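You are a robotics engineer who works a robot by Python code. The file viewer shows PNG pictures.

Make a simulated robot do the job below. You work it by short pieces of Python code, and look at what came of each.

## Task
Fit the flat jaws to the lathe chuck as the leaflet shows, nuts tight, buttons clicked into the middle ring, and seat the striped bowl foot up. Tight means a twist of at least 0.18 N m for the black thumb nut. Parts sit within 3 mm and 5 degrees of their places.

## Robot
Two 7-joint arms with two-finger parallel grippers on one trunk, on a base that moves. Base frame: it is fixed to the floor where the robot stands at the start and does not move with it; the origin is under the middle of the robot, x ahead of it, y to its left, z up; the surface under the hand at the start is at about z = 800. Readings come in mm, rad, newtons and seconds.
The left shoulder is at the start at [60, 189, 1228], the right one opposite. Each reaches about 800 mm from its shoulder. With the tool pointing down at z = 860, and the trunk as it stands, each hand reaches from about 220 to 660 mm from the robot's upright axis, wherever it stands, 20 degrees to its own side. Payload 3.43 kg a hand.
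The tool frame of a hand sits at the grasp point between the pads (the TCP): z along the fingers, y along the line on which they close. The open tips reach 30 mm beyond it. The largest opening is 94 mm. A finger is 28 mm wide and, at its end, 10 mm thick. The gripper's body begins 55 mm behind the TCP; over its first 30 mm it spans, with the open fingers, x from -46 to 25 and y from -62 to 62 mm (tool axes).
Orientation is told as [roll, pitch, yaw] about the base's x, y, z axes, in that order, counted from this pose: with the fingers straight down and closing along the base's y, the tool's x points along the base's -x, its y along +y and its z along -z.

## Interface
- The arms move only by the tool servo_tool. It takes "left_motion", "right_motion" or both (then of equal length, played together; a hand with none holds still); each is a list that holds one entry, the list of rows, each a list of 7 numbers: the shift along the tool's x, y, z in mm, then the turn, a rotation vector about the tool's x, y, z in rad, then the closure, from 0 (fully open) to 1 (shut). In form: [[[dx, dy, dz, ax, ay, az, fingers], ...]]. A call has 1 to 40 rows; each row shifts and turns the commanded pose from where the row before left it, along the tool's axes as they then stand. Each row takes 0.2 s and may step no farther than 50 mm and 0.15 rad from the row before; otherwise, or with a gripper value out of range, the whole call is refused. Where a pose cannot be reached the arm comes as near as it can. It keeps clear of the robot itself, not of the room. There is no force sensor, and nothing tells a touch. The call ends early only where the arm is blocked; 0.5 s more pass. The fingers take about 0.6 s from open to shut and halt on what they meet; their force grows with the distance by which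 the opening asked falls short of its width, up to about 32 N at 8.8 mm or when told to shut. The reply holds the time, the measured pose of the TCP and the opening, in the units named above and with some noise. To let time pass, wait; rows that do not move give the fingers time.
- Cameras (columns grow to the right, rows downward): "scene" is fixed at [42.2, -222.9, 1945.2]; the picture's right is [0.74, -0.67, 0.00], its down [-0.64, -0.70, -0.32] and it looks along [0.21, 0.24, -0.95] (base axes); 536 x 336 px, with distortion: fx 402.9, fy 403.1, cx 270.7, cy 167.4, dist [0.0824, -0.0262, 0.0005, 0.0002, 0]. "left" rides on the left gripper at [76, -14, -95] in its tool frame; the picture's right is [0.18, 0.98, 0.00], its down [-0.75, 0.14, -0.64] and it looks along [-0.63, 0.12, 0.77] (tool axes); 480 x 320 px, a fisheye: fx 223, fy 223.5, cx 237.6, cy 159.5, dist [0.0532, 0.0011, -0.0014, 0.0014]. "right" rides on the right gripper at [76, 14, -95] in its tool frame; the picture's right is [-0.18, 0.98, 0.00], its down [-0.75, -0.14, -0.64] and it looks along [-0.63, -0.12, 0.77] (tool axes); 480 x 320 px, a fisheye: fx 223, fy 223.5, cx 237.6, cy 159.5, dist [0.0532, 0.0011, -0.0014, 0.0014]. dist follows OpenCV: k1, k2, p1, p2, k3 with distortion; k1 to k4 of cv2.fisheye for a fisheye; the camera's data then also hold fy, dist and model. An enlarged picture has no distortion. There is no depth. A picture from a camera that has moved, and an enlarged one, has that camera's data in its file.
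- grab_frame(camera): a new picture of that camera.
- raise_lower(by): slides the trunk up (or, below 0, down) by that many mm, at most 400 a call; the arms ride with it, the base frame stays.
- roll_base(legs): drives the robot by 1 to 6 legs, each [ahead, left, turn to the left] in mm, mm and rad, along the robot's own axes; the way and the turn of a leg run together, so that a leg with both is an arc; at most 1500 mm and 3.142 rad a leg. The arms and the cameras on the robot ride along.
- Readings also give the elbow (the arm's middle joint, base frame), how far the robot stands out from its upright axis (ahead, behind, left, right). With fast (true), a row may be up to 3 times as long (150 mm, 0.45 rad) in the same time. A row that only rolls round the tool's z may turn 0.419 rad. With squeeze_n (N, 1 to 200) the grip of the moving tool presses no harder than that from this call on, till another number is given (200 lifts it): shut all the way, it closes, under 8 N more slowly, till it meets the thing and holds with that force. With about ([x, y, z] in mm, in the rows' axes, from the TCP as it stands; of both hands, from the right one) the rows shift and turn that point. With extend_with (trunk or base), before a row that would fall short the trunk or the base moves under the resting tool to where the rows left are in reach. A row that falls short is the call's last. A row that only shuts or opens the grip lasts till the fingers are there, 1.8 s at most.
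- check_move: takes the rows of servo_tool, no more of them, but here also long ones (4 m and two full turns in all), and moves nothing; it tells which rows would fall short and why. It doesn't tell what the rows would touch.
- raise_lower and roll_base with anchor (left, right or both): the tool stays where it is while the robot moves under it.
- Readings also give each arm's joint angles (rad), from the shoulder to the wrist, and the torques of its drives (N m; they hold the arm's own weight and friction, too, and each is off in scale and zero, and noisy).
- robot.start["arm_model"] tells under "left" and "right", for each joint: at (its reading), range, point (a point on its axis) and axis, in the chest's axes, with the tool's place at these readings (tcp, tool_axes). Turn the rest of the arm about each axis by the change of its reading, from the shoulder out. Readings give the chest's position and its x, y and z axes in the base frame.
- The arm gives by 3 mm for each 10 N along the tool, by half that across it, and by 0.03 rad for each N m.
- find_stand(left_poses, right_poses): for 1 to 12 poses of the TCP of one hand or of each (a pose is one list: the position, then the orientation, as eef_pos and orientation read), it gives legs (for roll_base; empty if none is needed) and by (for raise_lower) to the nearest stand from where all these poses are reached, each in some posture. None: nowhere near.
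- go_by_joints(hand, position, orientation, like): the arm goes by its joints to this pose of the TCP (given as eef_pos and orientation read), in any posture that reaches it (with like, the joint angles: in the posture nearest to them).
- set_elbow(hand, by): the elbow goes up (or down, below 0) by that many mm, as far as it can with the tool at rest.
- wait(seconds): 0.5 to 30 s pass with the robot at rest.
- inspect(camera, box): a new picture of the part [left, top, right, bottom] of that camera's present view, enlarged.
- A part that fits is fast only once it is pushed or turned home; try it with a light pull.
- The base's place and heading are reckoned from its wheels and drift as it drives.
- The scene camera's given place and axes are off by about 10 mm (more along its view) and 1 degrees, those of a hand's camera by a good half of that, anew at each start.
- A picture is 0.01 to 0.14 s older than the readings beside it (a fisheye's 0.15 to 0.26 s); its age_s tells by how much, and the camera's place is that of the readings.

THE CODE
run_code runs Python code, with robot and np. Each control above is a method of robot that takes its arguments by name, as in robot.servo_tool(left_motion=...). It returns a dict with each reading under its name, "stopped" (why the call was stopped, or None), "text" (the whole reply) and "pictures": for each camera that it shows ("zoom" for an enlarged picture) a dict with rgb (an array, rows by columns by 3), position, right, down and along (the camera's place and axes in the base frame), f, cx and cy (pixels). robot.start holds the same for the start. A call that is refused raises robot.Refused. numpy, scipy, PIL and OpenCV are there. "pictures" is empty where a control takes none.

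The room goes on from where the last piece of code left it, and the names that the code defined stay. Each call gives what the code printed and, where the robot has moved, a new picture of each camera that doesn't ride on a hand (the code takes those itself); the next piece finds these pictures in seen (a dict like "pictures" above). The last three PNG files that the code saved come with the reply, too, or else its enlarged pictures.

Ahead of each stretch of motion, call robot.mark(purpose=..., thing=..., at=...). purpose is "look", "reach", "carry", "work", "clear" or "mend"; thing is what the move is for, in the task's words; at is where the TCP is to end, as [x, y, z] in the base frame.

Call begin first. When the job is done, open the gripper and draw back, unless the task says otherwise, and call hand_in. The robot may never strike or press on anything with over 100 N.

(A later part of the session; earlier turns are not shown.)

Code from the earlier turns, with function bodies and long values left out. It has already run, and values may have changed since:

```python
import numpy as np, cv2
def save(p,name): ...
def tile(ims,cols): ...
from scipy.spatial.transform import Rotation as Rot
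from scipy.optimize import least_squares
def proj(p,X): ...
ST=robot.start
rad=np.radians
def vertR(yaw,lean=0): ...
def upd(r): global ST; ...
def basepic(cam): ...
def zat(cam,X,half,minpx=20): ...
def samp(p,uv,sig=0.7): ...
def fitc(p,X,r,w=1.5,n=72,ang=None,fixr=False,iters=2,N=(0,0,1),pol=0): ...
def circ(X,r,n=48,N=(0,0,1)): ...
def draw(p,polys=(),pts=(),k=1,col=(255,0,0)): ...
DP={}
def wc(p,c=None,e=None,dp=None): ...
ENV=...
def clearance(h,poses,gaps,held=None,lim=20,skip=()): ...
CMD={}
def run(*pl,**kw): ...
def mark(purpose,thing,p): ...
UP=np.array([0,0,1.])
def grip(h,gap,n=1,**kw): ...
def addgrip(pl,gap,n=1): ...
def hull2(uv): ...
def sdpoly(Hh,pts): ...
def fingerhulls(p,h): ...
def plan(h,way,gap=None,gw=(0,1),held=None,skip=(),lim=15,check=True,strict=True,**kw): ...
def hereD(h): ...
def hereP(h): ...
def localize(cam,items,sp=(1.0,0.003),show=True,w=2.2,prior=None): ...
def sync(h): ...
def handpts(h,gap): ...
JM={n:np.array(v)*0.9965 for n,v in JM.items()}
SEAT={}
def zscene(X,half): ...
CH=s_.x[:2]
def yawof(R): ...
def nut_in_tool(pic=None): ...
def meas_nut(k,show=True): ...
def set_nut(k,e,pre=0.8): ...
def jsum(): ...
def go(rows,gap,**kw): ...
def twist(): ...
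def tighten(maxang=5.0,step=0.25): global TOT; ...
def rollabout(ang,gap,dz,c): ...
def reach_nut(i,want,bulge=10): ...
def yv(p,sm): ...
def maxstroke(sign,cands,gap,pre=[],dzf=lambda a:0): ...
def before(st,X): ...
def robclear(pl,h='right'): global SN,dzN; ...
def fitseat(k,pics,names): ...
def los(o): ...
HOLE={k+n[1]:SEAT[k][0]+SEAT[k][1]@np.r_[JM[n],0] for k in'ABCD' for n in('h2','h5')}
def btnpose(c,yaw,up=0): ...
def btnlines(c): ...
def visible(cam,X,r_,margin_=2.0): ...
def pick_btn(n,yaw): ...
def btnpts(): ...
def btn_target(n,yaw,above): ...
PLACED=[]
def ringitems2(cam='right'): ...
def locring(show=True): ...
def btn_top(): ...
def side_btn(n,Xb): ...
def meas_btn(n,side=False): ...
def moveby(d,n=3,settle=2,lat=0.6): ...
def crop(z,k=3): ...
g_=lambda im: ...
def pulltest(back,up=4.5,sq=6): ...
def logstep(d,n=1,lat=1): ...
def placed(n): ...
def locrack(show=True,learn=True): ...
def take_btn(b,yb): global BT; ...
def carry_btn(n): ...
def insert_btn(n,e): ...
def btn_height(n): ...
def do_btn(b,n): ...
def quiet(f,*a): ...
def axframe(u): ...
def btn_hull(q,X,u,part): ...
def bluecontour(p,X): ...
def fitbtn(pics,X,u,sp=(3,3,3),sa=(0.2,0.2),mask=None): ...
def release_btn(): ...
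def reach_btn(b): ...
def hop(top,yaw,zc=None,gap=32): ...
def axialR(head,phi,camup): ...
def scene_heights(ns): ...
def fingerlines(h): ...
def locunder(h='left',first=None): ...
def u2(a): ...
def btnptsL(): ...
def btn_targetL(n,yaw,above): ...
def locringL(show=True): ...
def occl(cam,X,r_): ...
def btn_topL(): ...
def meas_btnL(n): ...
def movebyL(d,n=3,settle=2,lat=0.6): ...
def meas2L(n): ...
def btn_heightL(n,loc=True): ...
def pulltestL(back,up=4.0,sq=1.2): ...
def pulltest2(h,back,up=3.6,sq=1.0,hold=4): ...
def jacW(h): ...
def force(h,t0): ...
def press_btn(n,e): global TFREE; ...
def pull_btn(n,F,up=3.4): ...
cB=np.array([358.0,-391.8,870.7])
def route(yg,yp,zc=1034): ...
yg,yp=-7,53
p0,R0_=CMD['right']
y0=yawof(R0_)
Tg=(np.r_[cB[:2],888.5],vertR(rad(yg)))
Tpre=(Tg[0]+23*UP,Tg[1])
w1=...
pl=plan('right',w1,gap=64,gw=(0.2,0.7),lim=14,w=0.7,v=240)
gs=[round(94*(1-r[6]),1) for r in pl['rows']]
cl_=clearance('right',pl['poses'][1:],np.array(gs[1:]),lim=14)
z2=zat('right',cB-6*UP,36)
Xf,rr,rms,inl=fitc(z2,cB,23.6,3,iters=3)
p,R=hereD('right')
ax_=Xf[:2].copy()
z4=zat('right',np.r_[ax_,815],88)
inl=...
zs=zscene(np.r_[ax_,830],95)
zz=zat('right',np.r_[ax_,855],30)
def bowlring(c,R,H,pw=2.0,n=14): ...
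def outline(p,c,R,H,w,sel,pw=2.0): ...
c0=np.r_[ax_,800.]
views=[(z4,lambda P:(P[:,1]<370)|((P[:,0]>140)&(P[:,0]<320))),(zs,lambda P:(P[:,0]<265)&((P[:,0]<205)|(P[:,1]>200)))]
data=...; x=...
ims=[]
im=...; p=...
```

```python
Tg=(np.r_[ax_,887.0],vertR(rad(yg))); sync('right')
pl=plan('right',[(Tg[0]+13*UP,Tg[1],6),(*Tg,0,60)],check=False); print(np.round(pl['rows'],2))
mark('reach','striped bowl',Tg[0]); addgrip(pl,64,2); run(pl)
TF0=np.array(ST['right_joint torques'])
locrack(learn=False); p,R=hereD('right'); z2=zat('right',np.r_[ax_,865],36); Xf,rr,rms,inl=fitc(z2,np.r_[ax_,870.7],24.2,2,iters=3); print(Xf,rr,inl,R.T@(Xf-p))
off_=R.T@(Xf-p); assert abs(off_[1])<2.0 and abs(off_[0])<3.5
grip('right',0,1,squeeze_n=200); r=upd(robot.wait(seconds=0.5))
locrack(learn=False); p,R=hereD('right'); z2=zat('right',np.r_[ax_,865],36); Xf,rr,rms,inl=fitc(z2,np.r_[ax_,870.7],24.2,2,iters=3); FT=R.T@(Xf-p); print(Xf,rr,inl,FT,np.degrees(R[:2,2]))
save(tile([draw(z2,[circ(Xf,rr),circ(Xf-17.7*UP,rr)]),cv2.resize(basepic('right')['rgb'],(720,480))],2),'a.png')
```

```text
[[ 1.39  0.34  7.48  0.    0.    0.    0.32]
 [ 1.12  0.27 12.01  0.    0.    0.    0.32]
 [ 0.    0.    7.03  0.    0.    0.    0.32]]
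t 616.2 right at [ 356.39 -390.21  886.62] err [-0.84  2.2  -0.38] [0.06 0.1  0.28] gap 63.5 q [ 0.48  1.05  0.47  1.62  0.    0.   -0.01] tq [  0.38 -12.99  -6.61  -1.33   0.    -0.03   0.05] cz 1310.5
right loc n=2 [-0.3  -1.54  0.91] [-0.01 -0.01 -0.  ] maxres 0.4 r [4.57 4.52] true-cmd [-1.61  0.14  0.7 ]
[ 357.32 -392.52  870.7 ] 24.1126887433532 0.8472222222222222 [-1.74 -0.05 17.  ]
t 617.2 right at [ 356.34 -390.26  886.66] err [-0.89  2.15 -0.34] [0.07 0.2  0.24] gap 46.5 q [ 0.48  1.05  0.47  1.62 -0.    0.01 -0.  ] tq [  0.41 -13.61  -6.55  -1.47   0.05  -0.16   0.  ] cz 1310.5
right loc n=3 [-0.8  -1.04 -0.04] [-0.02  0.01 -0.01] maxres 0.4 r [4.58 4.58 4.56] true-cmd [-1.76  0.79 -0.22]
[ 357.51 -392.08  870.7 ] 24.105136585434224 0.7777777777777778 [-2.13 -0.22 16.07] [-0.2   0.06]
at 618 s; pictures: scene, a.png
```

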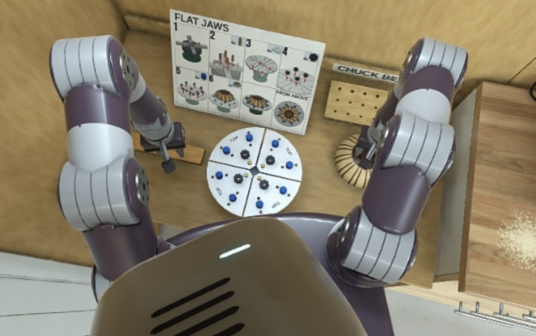

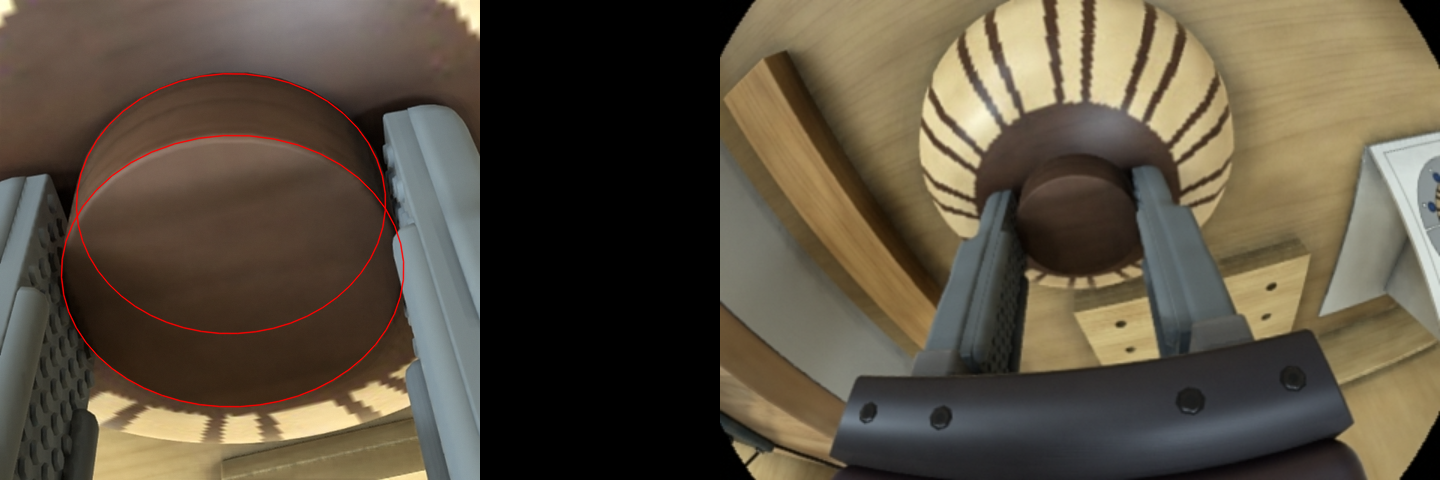

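```python
FT=np.array([-2.0,-0.15,16.5]); RIMT=FT+[0,0,70.7]
def bowlpts(): return np.concatenate([circ(RIMT-[0,0,z],r_,36) for z,r_ in[(0,85.5),(15,84),(30,75),(45,57)]])
ENV.pop('bowl',None)
p0,R0_=CMD['right']; Rp=vertR(rad(yp)); CB=np.array([219.33,-91.55]); zc=1036
Tend=(np.r_[CB,934.0]-Rp@RIMT,Rp); Tpl=(np.r_[CB,909.9]-Rp@RIMT,Rp)
w2=[(p0+25*UP,R0_,15,90),(np.array([350,-375,zc-12.]),vertR(rad(yg+0.05*(yp-yg))),55,200),(np.array([305,-290,zc]),vertR(rad(yg+0.36*(yp-yg))),40),(np.r_[Tend[0][:2],zc],Rp,12,160),(*Tend,0,50)]
pl=plan('right',w2,held=bowlpts(),lim=25,w=0.6,v=200,skip=('table',)); assert min(robclear(pl))>8
assert all(r[6]==1 for r in pl['rows'])
for p,R in pl['poses']: print(np.round(p+R@RIMT),round(np.hypot(*(p[:2]-CH))),end='; ')
print(clearance('right',pl['poses'][2:-1],46,held=bowlpts(),lim=20))
```

```text
right 17 rows; clearance {('held', 'rack'): (22.4, 0), ('held', 'btnA5'): (6.6, 16), ('held', 'nutA'): (17.9, 10), ('held', 'btnA2'): (6.7, 16), ('held', 'nutB'): (17.9, 11), ('held', 'btnB2'): (6.8, 16), ('held', 'nutD'): (17.9, 12), ('held', 'nutC'): (17.9, 13), ('held', 'btnB5'): (6.6, 16), ('held', 'btnD5'): (6.6, 16), ('held', 'btnC2'): (6.8, 16), ('held', 'btnD2'): (7.0, 16), ('held', 'btnC5'): (6.6, 16), ('held', 'jawA'): (24.1, 16), ('held', 'jawB'): (24.1, 16), ('held', 'jawD'): (24.1, 16), ('held', 'jawC'): (24.1, 16)}
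[ 359. -393.  809.] 331; [ 359. -392.  826.] 330; [ 357. -389.  852.] 326; [ 355. -383.  889.] 320; [ 348. -369.  923.] 304; [ 334. -340.  941.] 273; [ 318. -310.  946.] 239; [ 304. -282.  948.] 207; [ 292. -255.  949.] 179; [ 280. -228.  949.] 149; [ 268. -201.  949.] 120; [ 256. -174.  949.] 91; [ 244. -147.  949.] 61; [ 232. -120.  949.] 32; [222. -99. 948.] 9; [220. -92. 941.] 2; [219. -92. 934.] 2; {('held', 'nutA'): (17.9, 8), ('held', 'nutB'): (17.9, 9), ('held', 'nutD'): (17.9, 10), ('held', 'nutC'): (17.9, 11), ('held', 'btnC2'): (13.7, 13), ('held', 'btnB2'): (13.7, 13), ('held', 'btnB5'): (13.6, 13), ('held', 'btnD2'): (13.9, 13), ('held', 'btnC5'): (13.6, 13), ('held', 'btnD5'): (13.6, 13), ('held', 'btnA2'): (13.7, 13), ('held', 'btnA5'): (13.6, 13)}
at 618 s; pictures: scene
```

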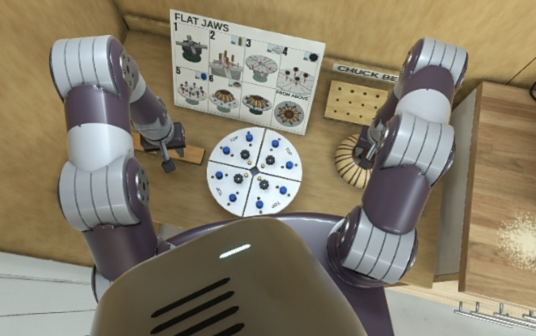

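```python
mark('carry','striped bowl',Tpl[0]); addgrip(pl,0,3); run(pl)
save(tile([cv2.resize(basepic(h)['rgb'],(720,480)) for h in('right','left')]+[zscene(np.r_[CB,930],140)['rgb'],zat('left',np.r_[CB,930],85)['rgb']],2),'a.png')
```

```text
t 622.4 right at [ 215.77  -91.6  1021.6 ] err [-2.23  1.45  0.4 ] [0.06 0.15 0.34] gap 46.5 q [-0.57  0.57  0.5   1.91  0.02  0.15 -0.01] tq [  0.76 -12.08  -7.46  -2.15  -0.07   0.04   0.04] cz 1309.5
at 622 s; pictures: scene, a.png
```

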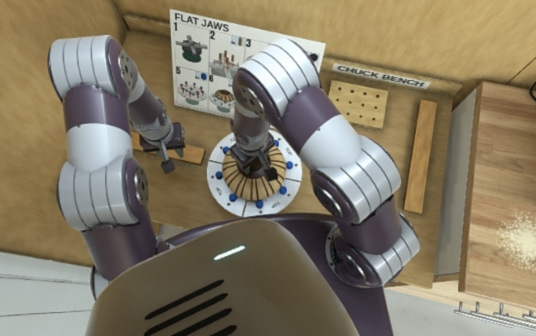

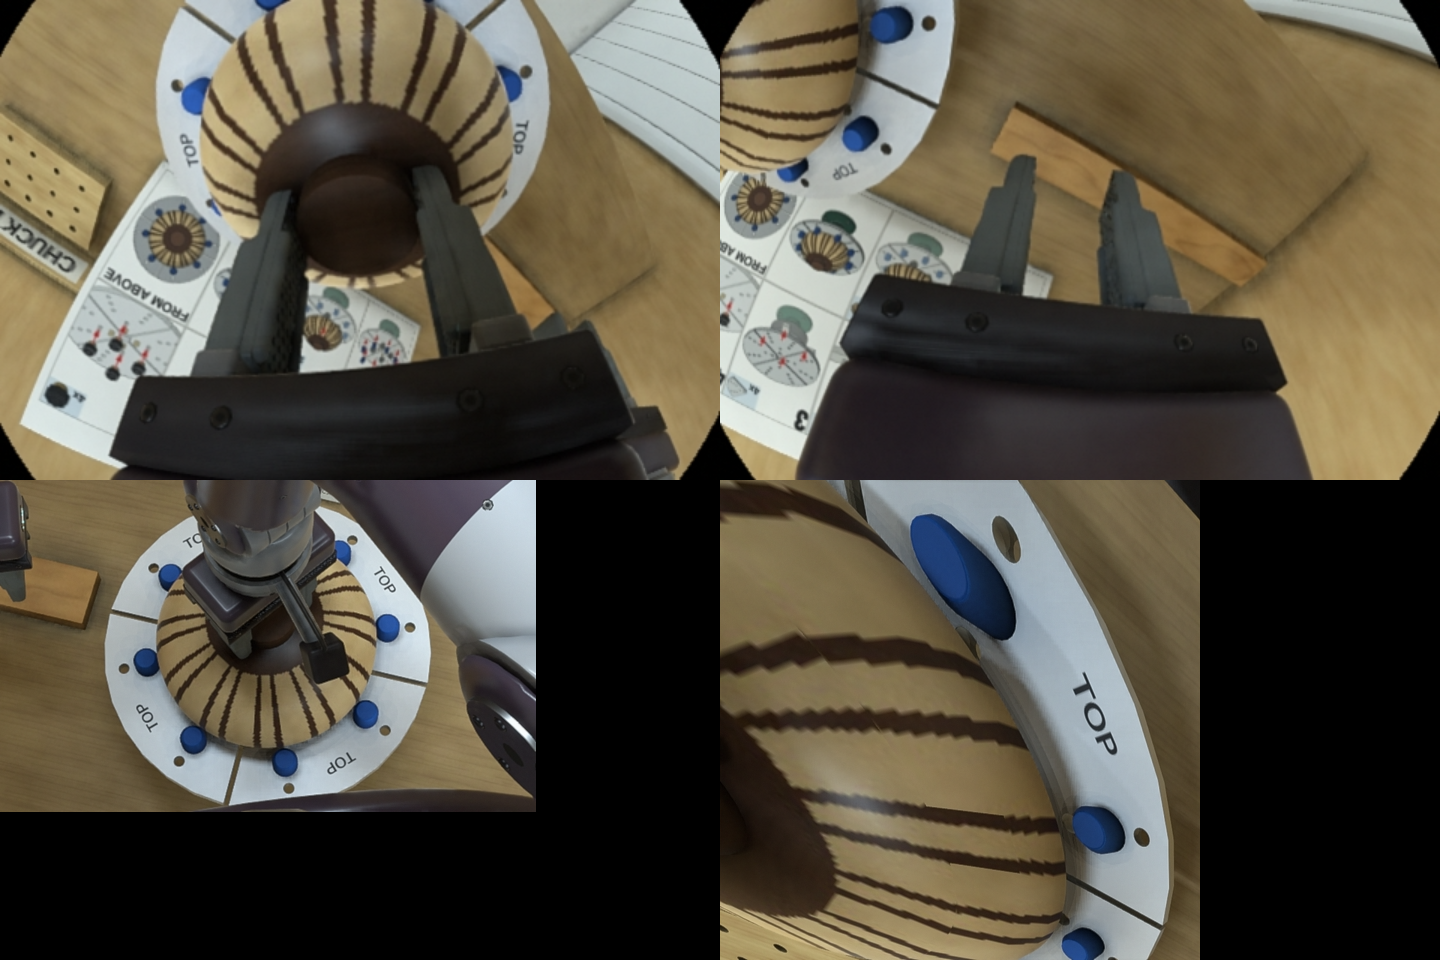

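```python
OUT={k+n:SEAT[k][0]+SEAT[k][1]@np.r_[JM[n],0] for k in'ABCD' for n in('h1','h4')}
def locouter(cam,rimc,show=True):
    b=wc(basepic(cam)); Hb=hull2(proj(b,bowlring(rimc,87,60))); items=[]
    Hs=[Hb]+[hull2(proj(b,np.r_[circ(HOLE[n],10.2,12),circ(HOLE[n]+17.5*UP,10.2,12)])) for n in PLACED]
    for k,X in OUT.items():
        d=X-b['position']; d/=np.linalg.norm(d)
        if d@b['along']>0.5 and visible(cam,X,4.25,1.0) and all(sdpoly(H_,proj(b,circ(X,4.25,10))).min()>-1 for H_ in Hs): items.append((zat(cam,X,10),X,4.25))
    ob=localize(cam,items,sp=(1.5,0.002),w=2.8,show=False); ob=localize(cam,items,sp=(1.5,0.002),w=1.2,show=show,prior=DP[(cam,ST['time_s'])].copy()); return ob
def scene_cal():
    zs=zscene(np.r_[CB,920],100); ds=[]
    for k,X in OUT.items():
        z=zscene(X,14); Xf,rr,rms,inl=fitc(z,X,4.25,1.2,iters=3)
        if inl>0.6 and abs(rr-4.25)<0.35: ds.append((Xf-X)[:2])
    return np.array(ds)
def scene_bowl(rimc,R=84.6,fixR=False,zs=None):
    zs=zs or zscene(rimc+10*UP,80); q=wc(zs); x=np.array([0,0,R])
    p,Rr=hereD('right'); hp_=handpts('right',ST['right_finger_gap']); Hh=hull2(proj(q,np.r_[hp_['body'],hp_['wrist']]@Rr.T+p)); Hc_=hull2(proj(q,hp_['cam']@Rr.T+p))
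    Hs=[hull2(proj(q,np.r_[circ(HOLE[n],10.2,12),circ(HOLE[n]+17.5*UP,10.2,12)])) for n in PLACED]
    sel=lambda P:(sdpoly(Hh,P)>14)&(sdpoly(Hc_,P)>4)&(np.min([sdpoly(H_,P) for H_ in Hs],0)>3)
    for w in(4,2.5,1.5):
        e,pm=outline(zs,rimc+np.r_[x[:2],0],x[2],64,w,sel)
        s=least_squares(lambda x:np.r_[(x[2]-R)/(0.01 if fixR else 3),sdpoly(hull2(proj(q,bowlring(rimc+np.r_[x[:2],0],x[2],64))),e)/pm/0.4],x,loss='cauchy'); x=s.x
    im=zs['rgb'].copy(); cv2.polylines(im,[np.round(hull2(proj(q,bowlring(rimc+np.r_[x[:2],0],x[2],64)))*16).astype(np.int32)],True,(255,0,0),1,cv2.LINE_AA,4)
    for u_ in e: cv2.circle(im,(int(round(u_[0])),int(round(u_[1]))),1,(0,255,0),-1)
    print('scene: rim centre',rimc[:2]+x[:2]-CB,'R %.2f'%x[2],'inl %.2f'%(np.abs(s.fun)<1).mean()); return rimc[:2]+x[:2]-CB,im
def meas_bowl():
    p,R=hereD('right'); ob=locouter('right',p+R@RIMT); p,R=hereD('right')
    z2=zat('right',p+R@(FT+[0,0,6]),36); Xf,rr,rms,inl=fitc(z2,p+R@FT,24.15,2,iters=3,N=-R[:,2]); t=R.T@(Xf-p)
    Xb2,rb,rms,inl2=fitc(z2,p+R@(FT+[0,0,17.7]),24.3,1.5,ang=(yawof(R)+100,yawof(R)+260),iters=3,N=-R[:,2],fixr=True); tb=R.T@(Xb2-p)
    rimc=Xf+70.7*R[:,2]; print('own: rim centre',rimc[:2]-CB,'z above jaw %.2f'%(rimc[2]-909.9),'foot in tool',t,tb,'r %.2f'%rr,'tilt',np.degrees(R[:2,2]))
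    es,im=scene_bowl(rimc); return rimc,es,[im,draw(z2,[circ(Xf,rr),circ(Xb2,rb)])],ob
ds=scene_cal(); print(ds,ds.mean(0))
rimc,es,ims,ob=meas_bowl()
save(tile(ims+[draw(o[0],[circ(o[1],4.25)]) for o in ob],3),'a.png')
```

```text
[[-0.08 -0.12]
 [-0.01 -0.11]
 [-0.06 -0.07]
 [-0.06 -0.08]
 [-0.03 -0.07]
 [-0.06 -0.11]
 [-0.11 -0.09]] [-0.06 -0.09]
right loc n=2 [-0.  0. -0.] [-0.   -0.01  0.05] maxres 0.0 r [4.34 4.33] true-cmd [-1.47  0.62 -0.88]
own: rim centre [-1.33  1.09] z above jaw 23.22 foot in tool [-2.53 -0.22 16.5 ] [-2.39 -0.21 34.2 ] r 24.32 tilt [-0.14  0.05]
scene: rim centre [-1.02 -0.05] R 85.60 inl 0.76
at 622 s; pictures: a.png
```

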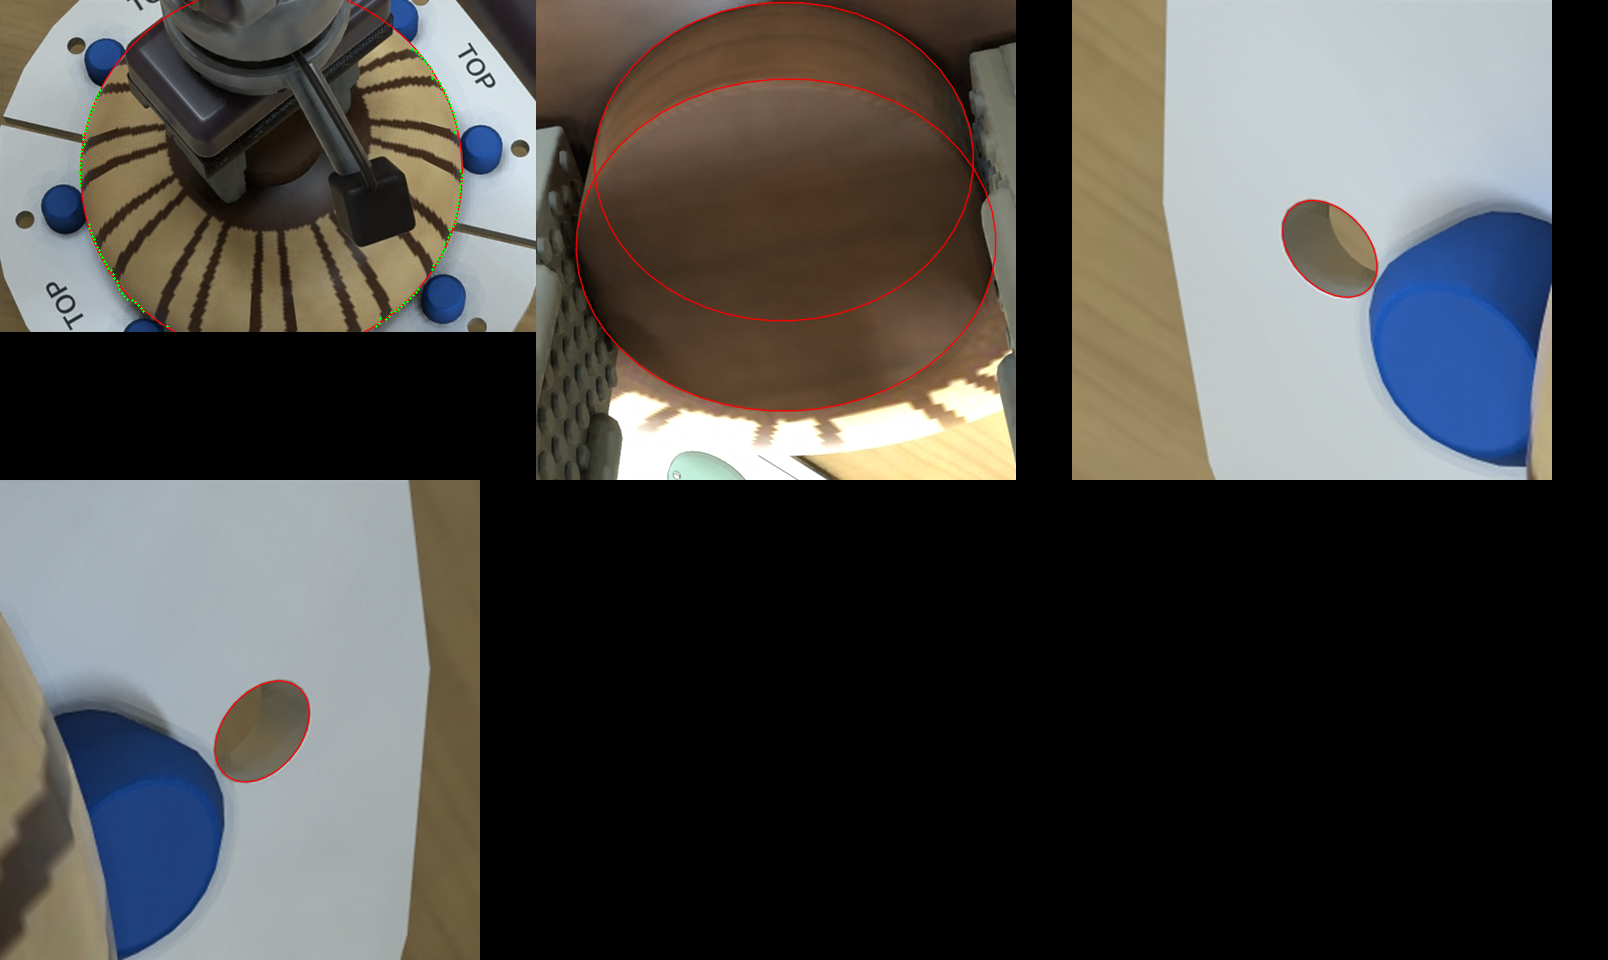

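```python
def rimzooms(rimc,angs,half=22): return [zscene(rimc+85*u2(rad(a))+3*UP,half) for a in angs]
p,R=hereD('right'); ob=locouter('left',rimc); 
angs=[88,112,135,158,180,202,225,248,270,292,315]
zz=rimzooms(rimc,angs)
save(tile([draw(z,[circ(rimc,85.5,200)]) for z in zz[::2]],3),'a.png')
zl=[zat('left',rimc+85*u2(rad(a)),20) for a in(70,100,135,165)]
save(tile([draw(z,[circ(rimc,85.5,200)]) for z in zl],2),'b.png')
```

```text
left loc n=3 [-0.02 -0.04 -0.11] [-0.   -0.07  0.06] maxres 0.3 r [4.35 4.32 4.28] true-cmd [-1.2  -0.9  -1.03]
at 622 s; pictures: a.png, b.png
```

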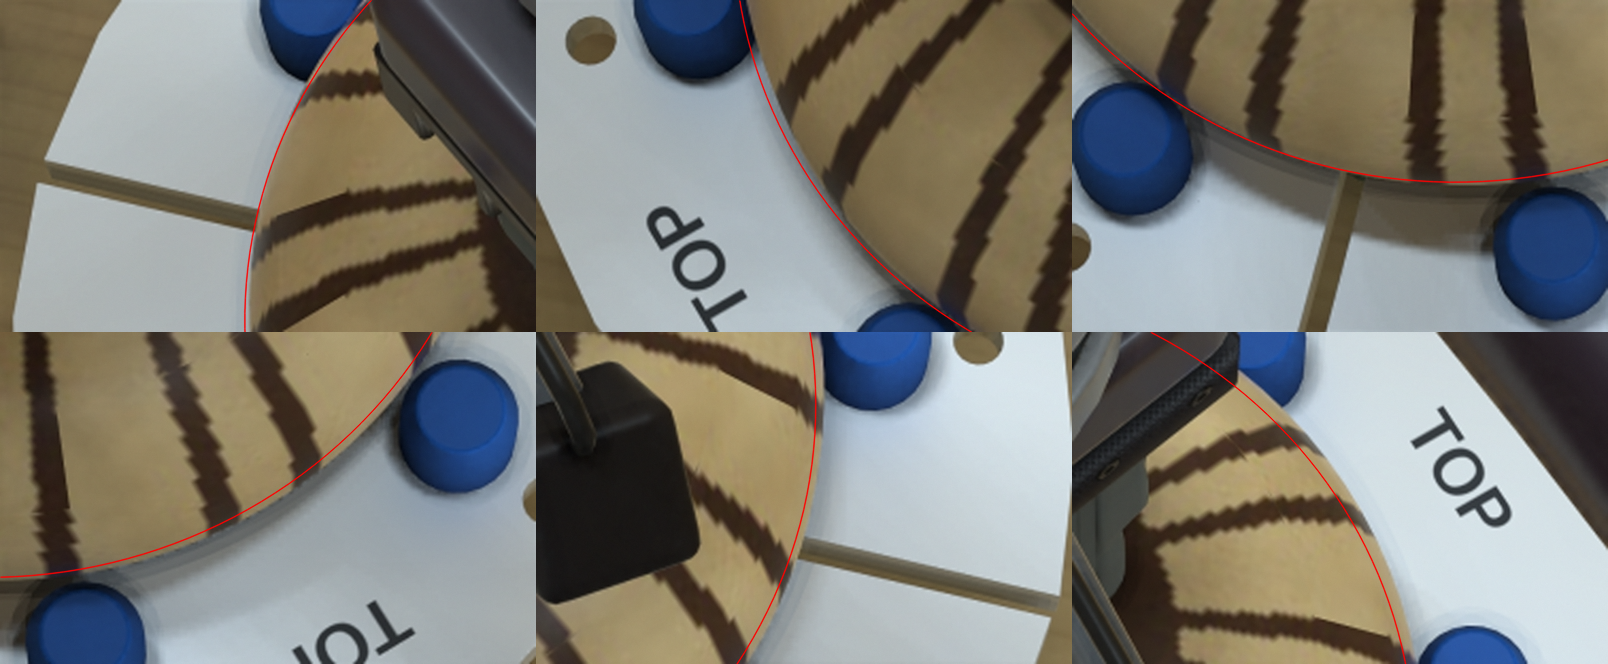

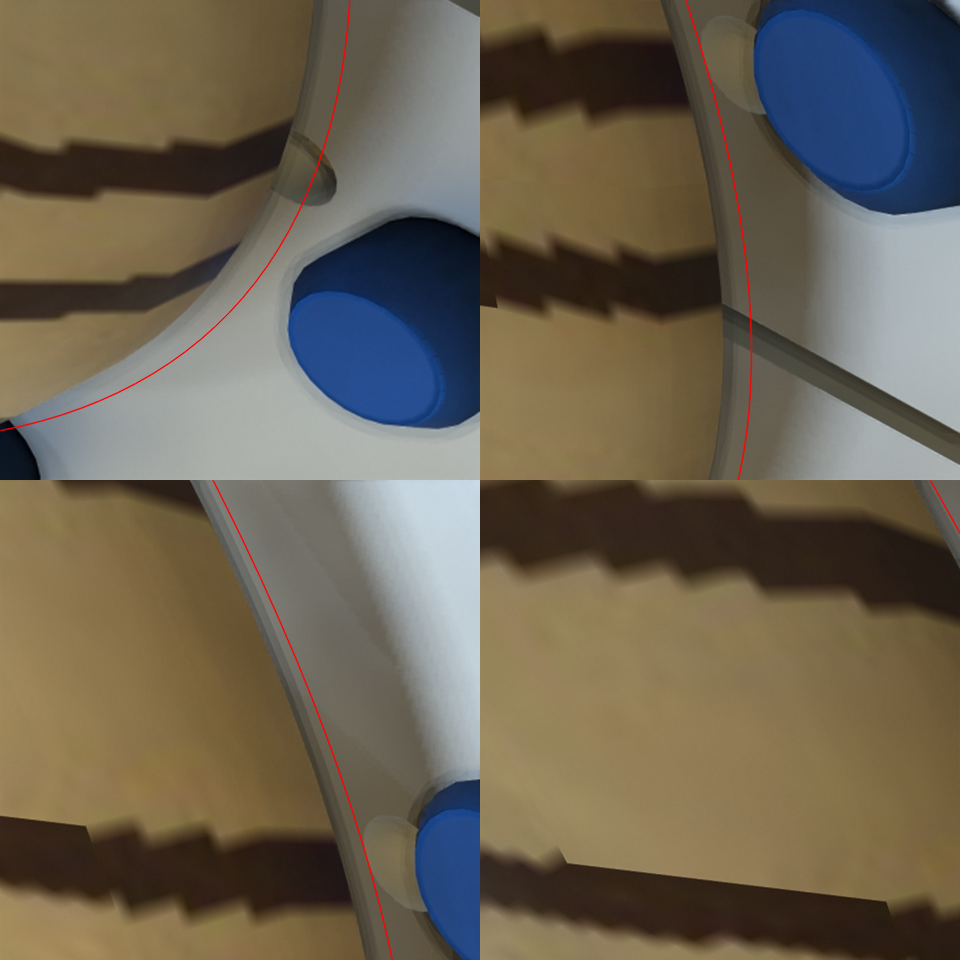

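```python
KZ=np.array([0,3,7,12,18,25,32,39,45,50.]); KR0=np.array([84.3,84.7,84.6,84,82.3,79,73.5,66,57,48.])
def bowlcloud(c,tl,kr,n=120):
    M=Rot.from_rotvec([tl[0],tl[1],0]).as_matrix(); a=np.linspace(0,2*np.pi,n,endpoint=False)
    L=np.concatenate([np.stack([r*np.cos(a),r*np.sin(a),np.full(n,z)],1) for r,z in zip(kr,KZ)]); return L@M.T+c
def edgepts(p,cloud,c,w,sel):
    q=wc(p); Hh=hull2(proj(q,cloud)); Hc=np.r_[Hh,Hh[:1]]; d=np.r_[0,np.cumsum(np.linalg.norm(np.diff(Hc,axis=0),axis=1))]; t=np.arange(0,d[-1],7.)
    pts=np.stack([np.interp(t,d,Hc[:,i]) for i in(0,1)],1); tg=np.roll(pts,-1,0)-np.roll(pts,1,0); nr=np.stack([tg[:,1],-tg[:,0]],1); nr/=np.linalg.norm(nr,axis=1,keepdims=True)
    ok=(pts>6).all(1)&(pts<np.array(p['rgb'].shape[1::-1])-7).all(1); pts,nr=pts[ok],nr[ok]
    if len(pts): ok=sel(pts); pts,nr=pts[ok],nr[ok]
    if len(pts)<3: return None
    if sdpoly(Hh,pts+3*nr).mean()<0: nr=-nr
    vis=cloud[np.argsort(np.linalg.norm(proj(q,cloud)-np.array(p['rgb'].shape[1::-1])/2,axis=1))[:20]].mean(0); pxmm=q['f']/((vis-q['position'])@q['along'])
    o=np.linspace(-w,w,61)*pxmm; v=samp(p,pts[:,None]+o[None,:,None]*nr[:,None],1.0)
    ch=(v[...,0]-v[...,2])/(v[...,0]+v[...,2]+10) if p.get('edge','warm')=='warm' else None
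    g=np.nan_to_num(np.maximum(0,-np.gradient(ch,axis=1))) if ch is not None else np.nan_to_num(np.linalg.norm(np.gradient(v,axis=1),axis=2))
    k=g[:,1:-1].argmax(1)+1; return pts+o[k][:,None]*nr,pxmm
def selfor(z):
    q=wc(z); Hs=[(hull2(proj(q,np.r_[circ(HOLE[n],10.2,12),circ(HOLE[n]+17.5*UP,10.2,12)])),4) for n in PLACED]
    if z['cam']=='scene':
        p,Rr=hereD('right'); hp_=handpts('right',ST['right_finger_gap']); Hs+=[(hull2(proj(q,np.r_[hp_['body'],hp_['wrist']]@Rr.T+p)),50),(hull2(proj(q,hp_['cam']@Rr.T+p)),10)]
    if z['cam']=='right': Hs+=[(H_,8) for H_ in fingerhulls(z,'right')]
    return lambda P:np.all([sdpoly(H_,P)>m for H_,m in Hs],0)
def fitbowl(pics,c0,kr0,sk=1.0,sz=0.8,st=0.006,ws=(3.5,2,1.2)):
    x=np.zeros(5+len(KZ)); sels=[selfor(z) for z in pics]
    def model(x): return c0+x[:3]*[2,2,sz],x[3:5]*st,kr0+x[5:]*sk
    for w in ws:
        c,tl,kr=model(x); cl=bowlcloud(c,tl,kr); data=[]
        for z,sl in zip(pics,sels):
            r=edgepts(z,cl,c,w,sl)
            if r: data.append((z,wc(z))+r)
        def res(x):
            c,tl,kr=model(x); cl=bowlcloud(c,tl,kr); r=[x,np.diff(x[5:],2)*2]
            for z,q,e,pm in data:
                d=sdpoly(hull2(proj(q,cl)),e)/pm/0.25; r.append(np.sign(d)*np.sqrt(np.log1p(d*d))*np.sqrt(8/len(e)))
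            return np.concatenate(r)
        s=least_squares(res,x,max_nfev=12); x=s.x
    c,tl,kr=model(x); cl=bowlcloud(c,tl,kr); ims=[]; med=[]
    for z,q,e,pm in data:
        im=z['rgb'].copy(); Hh=hull2(proj(q,cl)); cv2.polylines(im,[np.round(Hh*16).astype(np.int32)],True,(255,0,0),1,cv2.LINE_AA,4)
        for u_ in e: cv2.circle(im,(int(round(u_[0])),int(round(u_[1]))),1,(0,255,0),-1)
        ims.append(im); med.append(round(float(np.median(sdpoly(Hh,e))/pm),2))
    print('rim centre',c[:2]-CB,'above jaw %.2f'%(c[2]-909.9),'tilt',np.degrees(tl),'r',kr,'med',med); return c,tl,kr,ims
import time; t_=time.time()
zr=[zat('right',rimc+80*u2(rad(a))+20*UP,26) for a in(53+90,53+140,53+220,53+270)]
pics=zz[::2]+zl[:3]+zr
c,tl,kr,ims=fitbowl(pics,rimc+[0.2,-0.7,0],KR0); print(time.time()-t_)
save(tile(ims[:6],3),'a.png'); save(tile(ims[6:],4),'b.png')
```

```text
rim centre [-2.51 -0.51] above jaw 24.00 tilt [0.33 0.34] r [84.91 85.09 85.12 84.46 82.68 79.41 73.8  66.16 57.05 47.94] med [-0.1, -0.29, -0.02, 0.06, 0.01, 0.26, 0.09, 0.03, -0.01, 0.48, 0.23, -0.38, -0.04]
14.152061223983765
at 622 s; pictures: a.png, b.png
```

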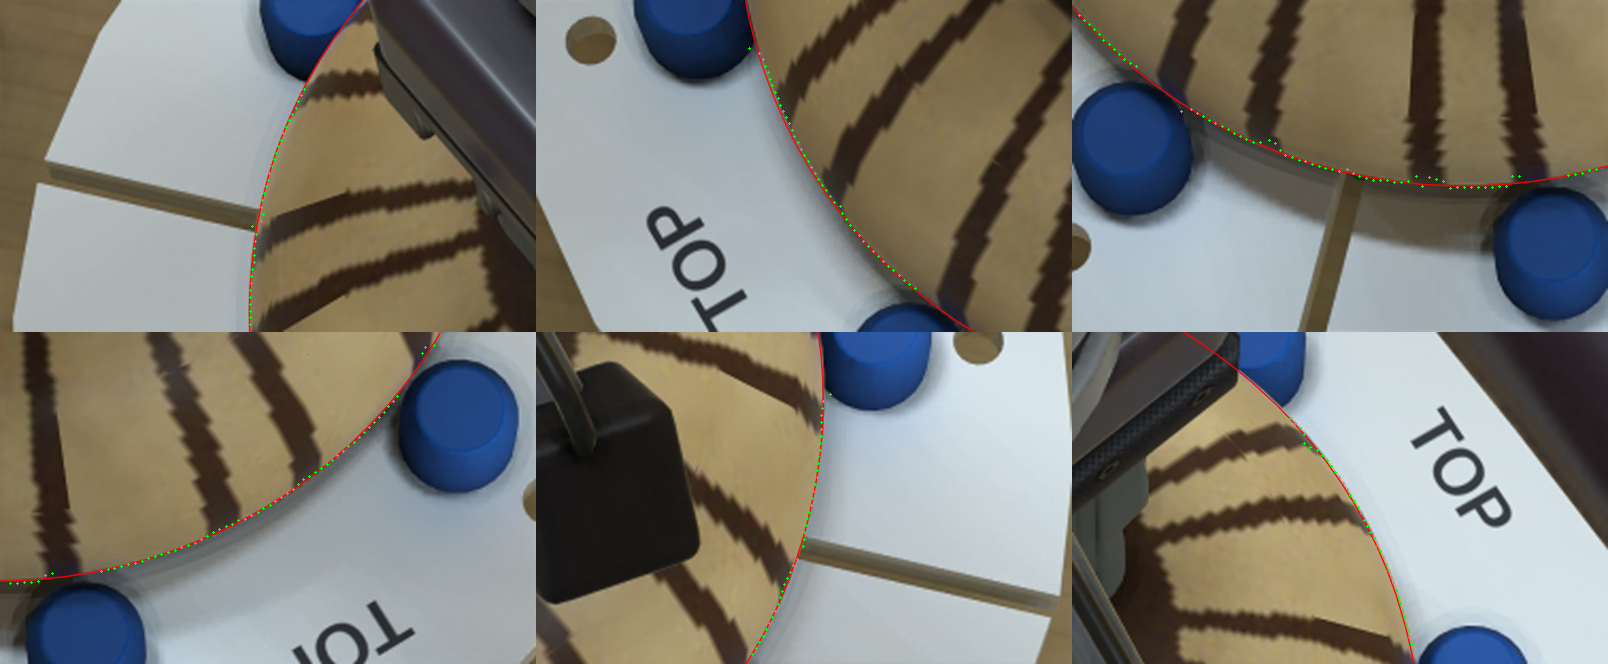

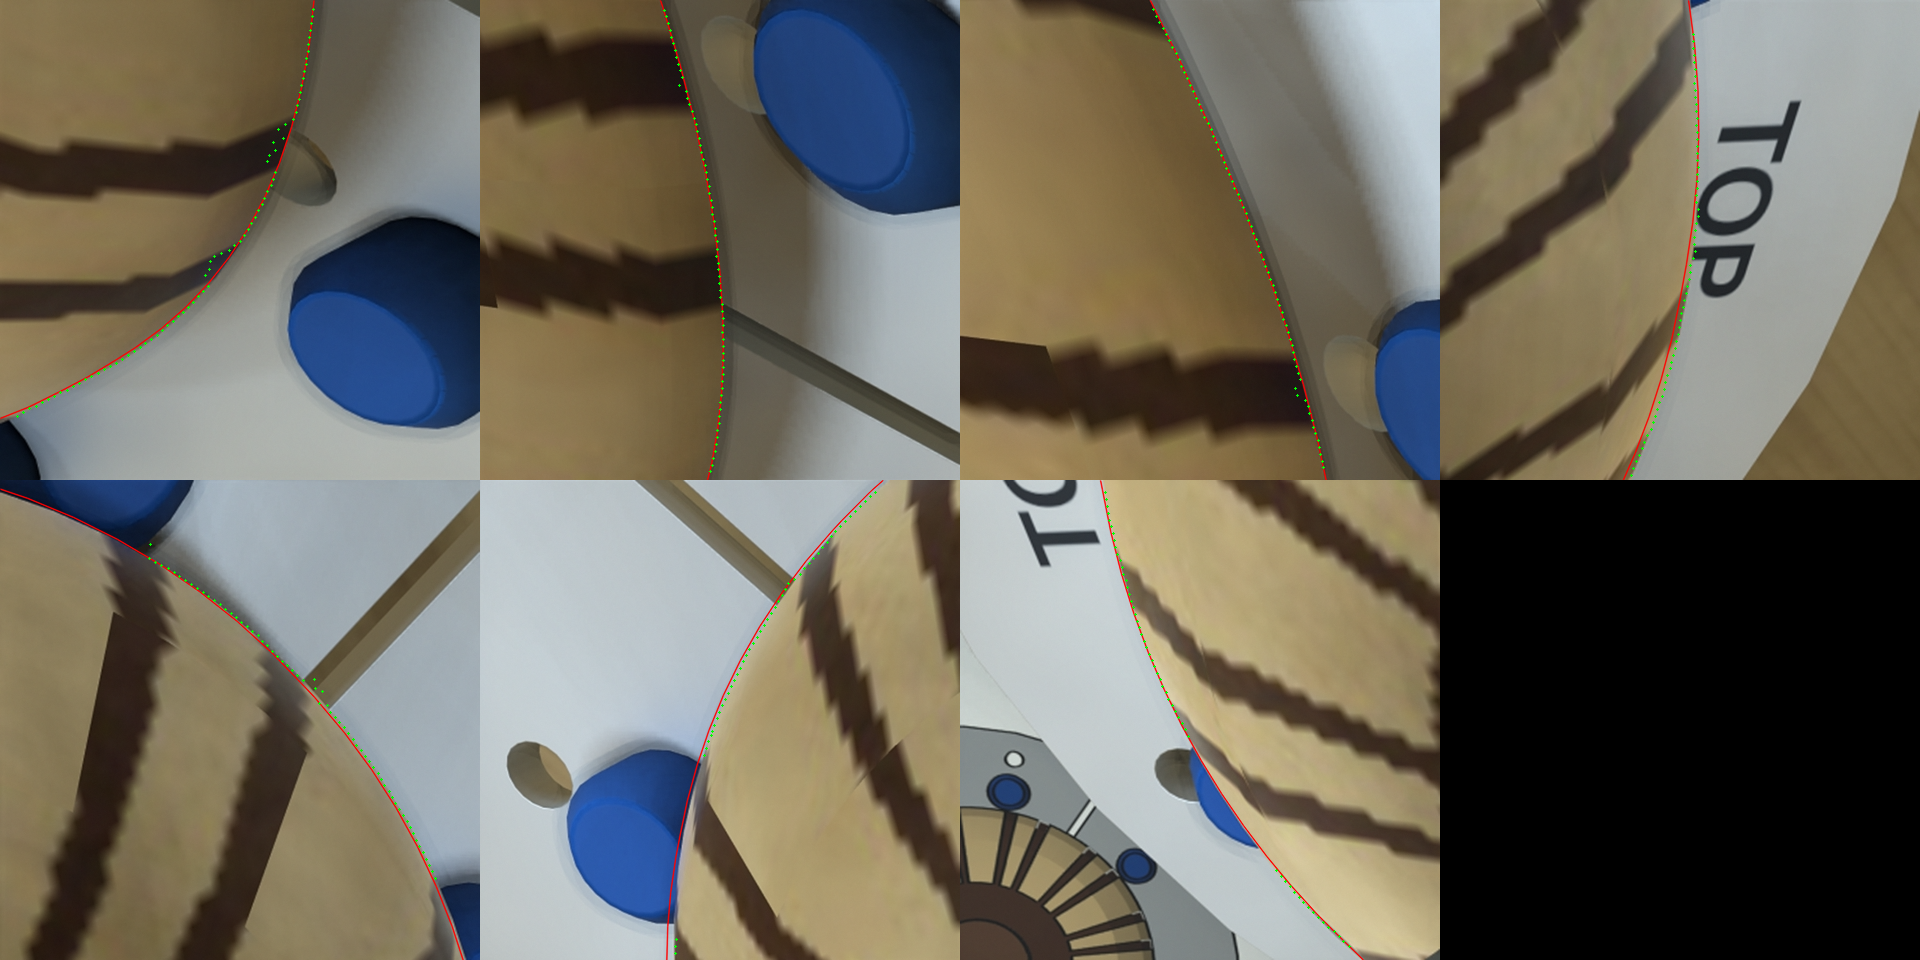

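```python
KRB=kr.copy(); p,R=hereD('right'); RIMT2=R.T@(c-p); print(RIMT2, hereP('right')[0]-c)
REL=c-hereP('right')[0]
def meas_bowl2(c0=None,sz=0.6):
    c0=hereP('right')[0]+REL if c0 is None else c0
    locouter('right',c0,show=False); locouter('left',c0,show=False)
    pics=rimzooms(c0,[88,135,180,225,270,315])+[zat('left',c0+85*u2(rad(a)),20) for a in(70,100,135)]+[zat('right',c0+80*u2(rad(a))+20*UP,26) for a in(143,193,273,323)]
    c,tl,kr,ims=fitbowl(pics,c0,KRB,sk=0.05,sz=sz,ws=(2.5,1.2)); print('by reading',c0[:2]-CB,c0[2]-909.9,'lag',hereP('right')[0]-CMD['right'][0]); save(tile(ims[:6],3),'a.png'); save(tile(ims[6:],4),'b.png'); return c
mark('carry','striped bowl',Tpl[0])
moveby([1.5,0.5,-5.2],n=3,settle=3); c=meas_bowl2()
```

```text
[-0.55 -0.23 86.42] [-1.05  0.46 87.7 ]
t 623.7 right at [ 216.75  -90.59 1015.34] err [-2.76  1.97 -0.66] [0.07 0.07 0.34] gap 46.5 q [-0.57  0.59  0.5   1.9   0.02  0.15 -0.01] tq [  0.48 -12.09  -7.69  -2.33   0.02   0.05   0.03] cz 1309.5
torque change [-0.28 -0.01 -0.23 -0.18  0.09  0.01 -0.01]
rim centre [-1.11 -0.06] above jaw 19.27 tilt [0.21 0.16] r [84.89 85.08 85.11 84.46 82.68 79.41 73.8  66.16 57.05 47.94] med [0.05, -0.08, 0.08, -0.05, -0.28, -0.11, 0.04, -0.0, -0.05, -0.11, 0.07, 0.08, 0.05]
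by reading [-1.53  0.5 ] 17.74568622690822 lag [-2.76  1.97 -0.66]
at 624 s; pictures: scene, a.png, b.png
```

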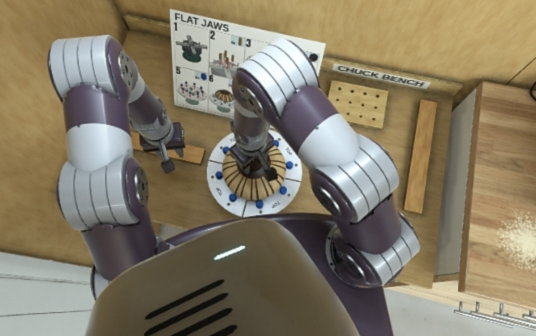

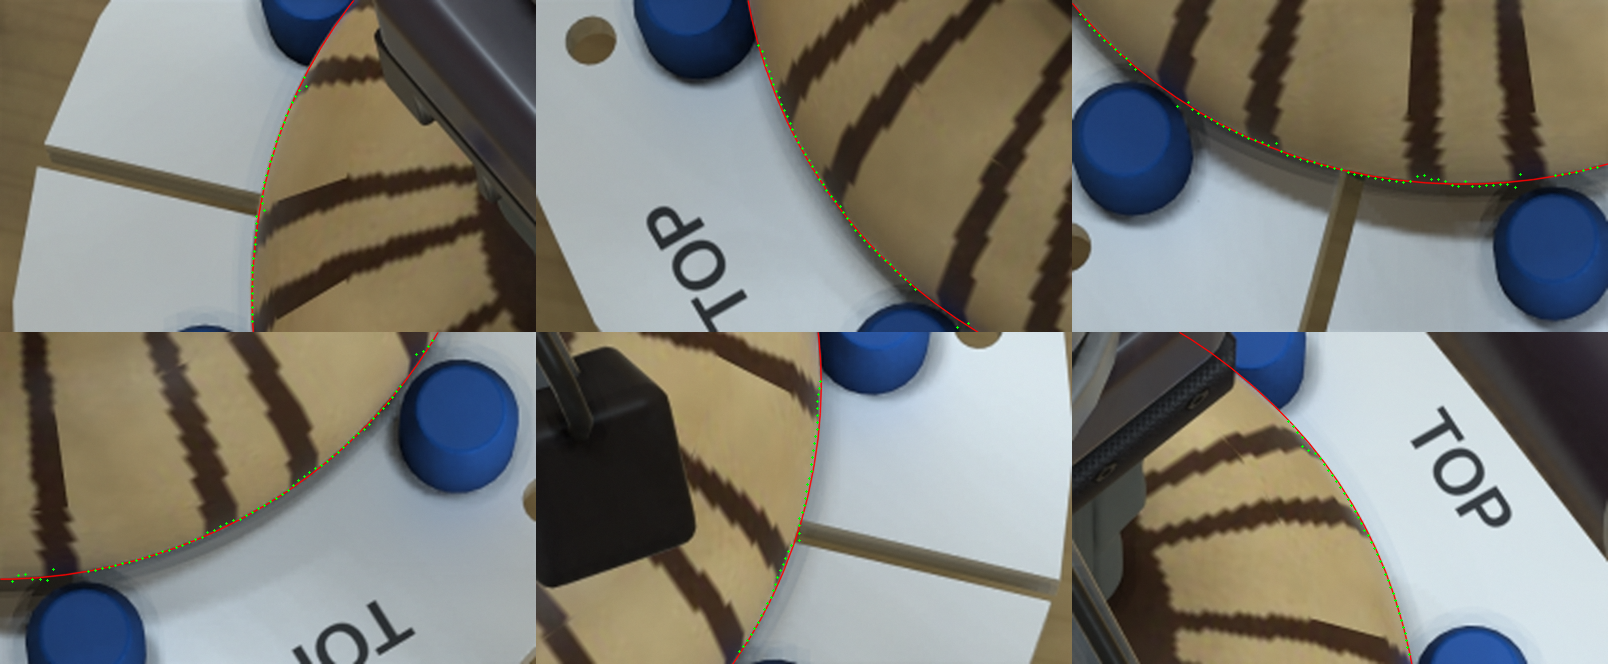

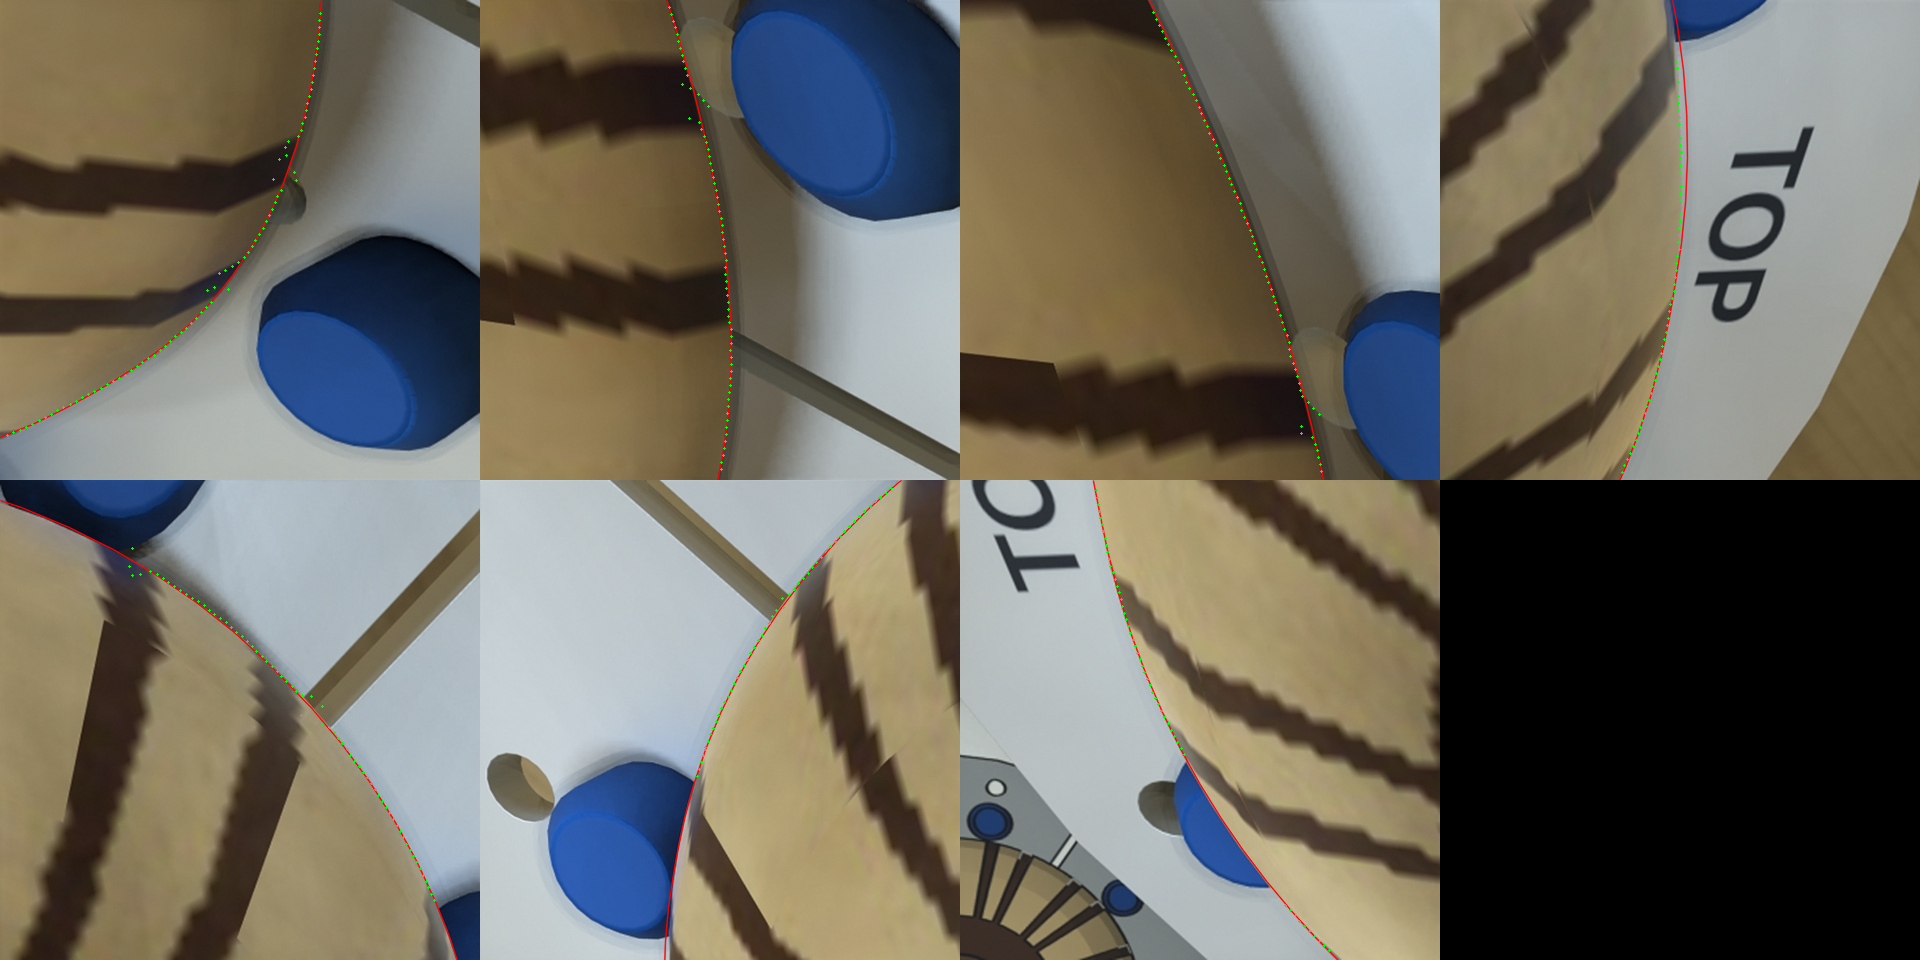

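```python
REL=(REL+c-hereP('right')[0])/2; TFREE=np.array(ST['right_joint torques'])
moveby([0.9,0.15,-5.0],n=3,settle=3); print(force('right',TFREE)); c=meas_bowl2()
```

```text
t 625.0 right at [ 218.26  -91.3  1010.45] err [-2.15  1.11 -0.55] [0.11 0.2  0.19] gap 46.5 q [-0.57  0.6   0.51  1.89  0.02  0.14 -0.02] tq [  0.53 -12.19  -7.49  -2.4    0.05   0.04  -0.05] cz 1309.5
torque change [ 0.05 -0.1   0.2  -0.07  0.03 -0.01 -0.08]
[ 0.09 -0.14  0.03]
rim centre [ 0.46 -0.51] above jaw 14.27 tilt [0.3  0.41] r [84.89 85.08 85.12 84.47 82.68 79.41 73.79 66.16 57.05 47.94] med [0.13, -0.14, 0.06, -0.11, -0.36, -0.04, 0.04, -0.06, -0.03, -0.22, 0.19, 0.17, -0.04]
by reading [ 0.19 -0.49] 13.614377358343745 lag [-2.15  1.11 -0.55]
at 625 s; pictures: scene, a.png, b.png
```

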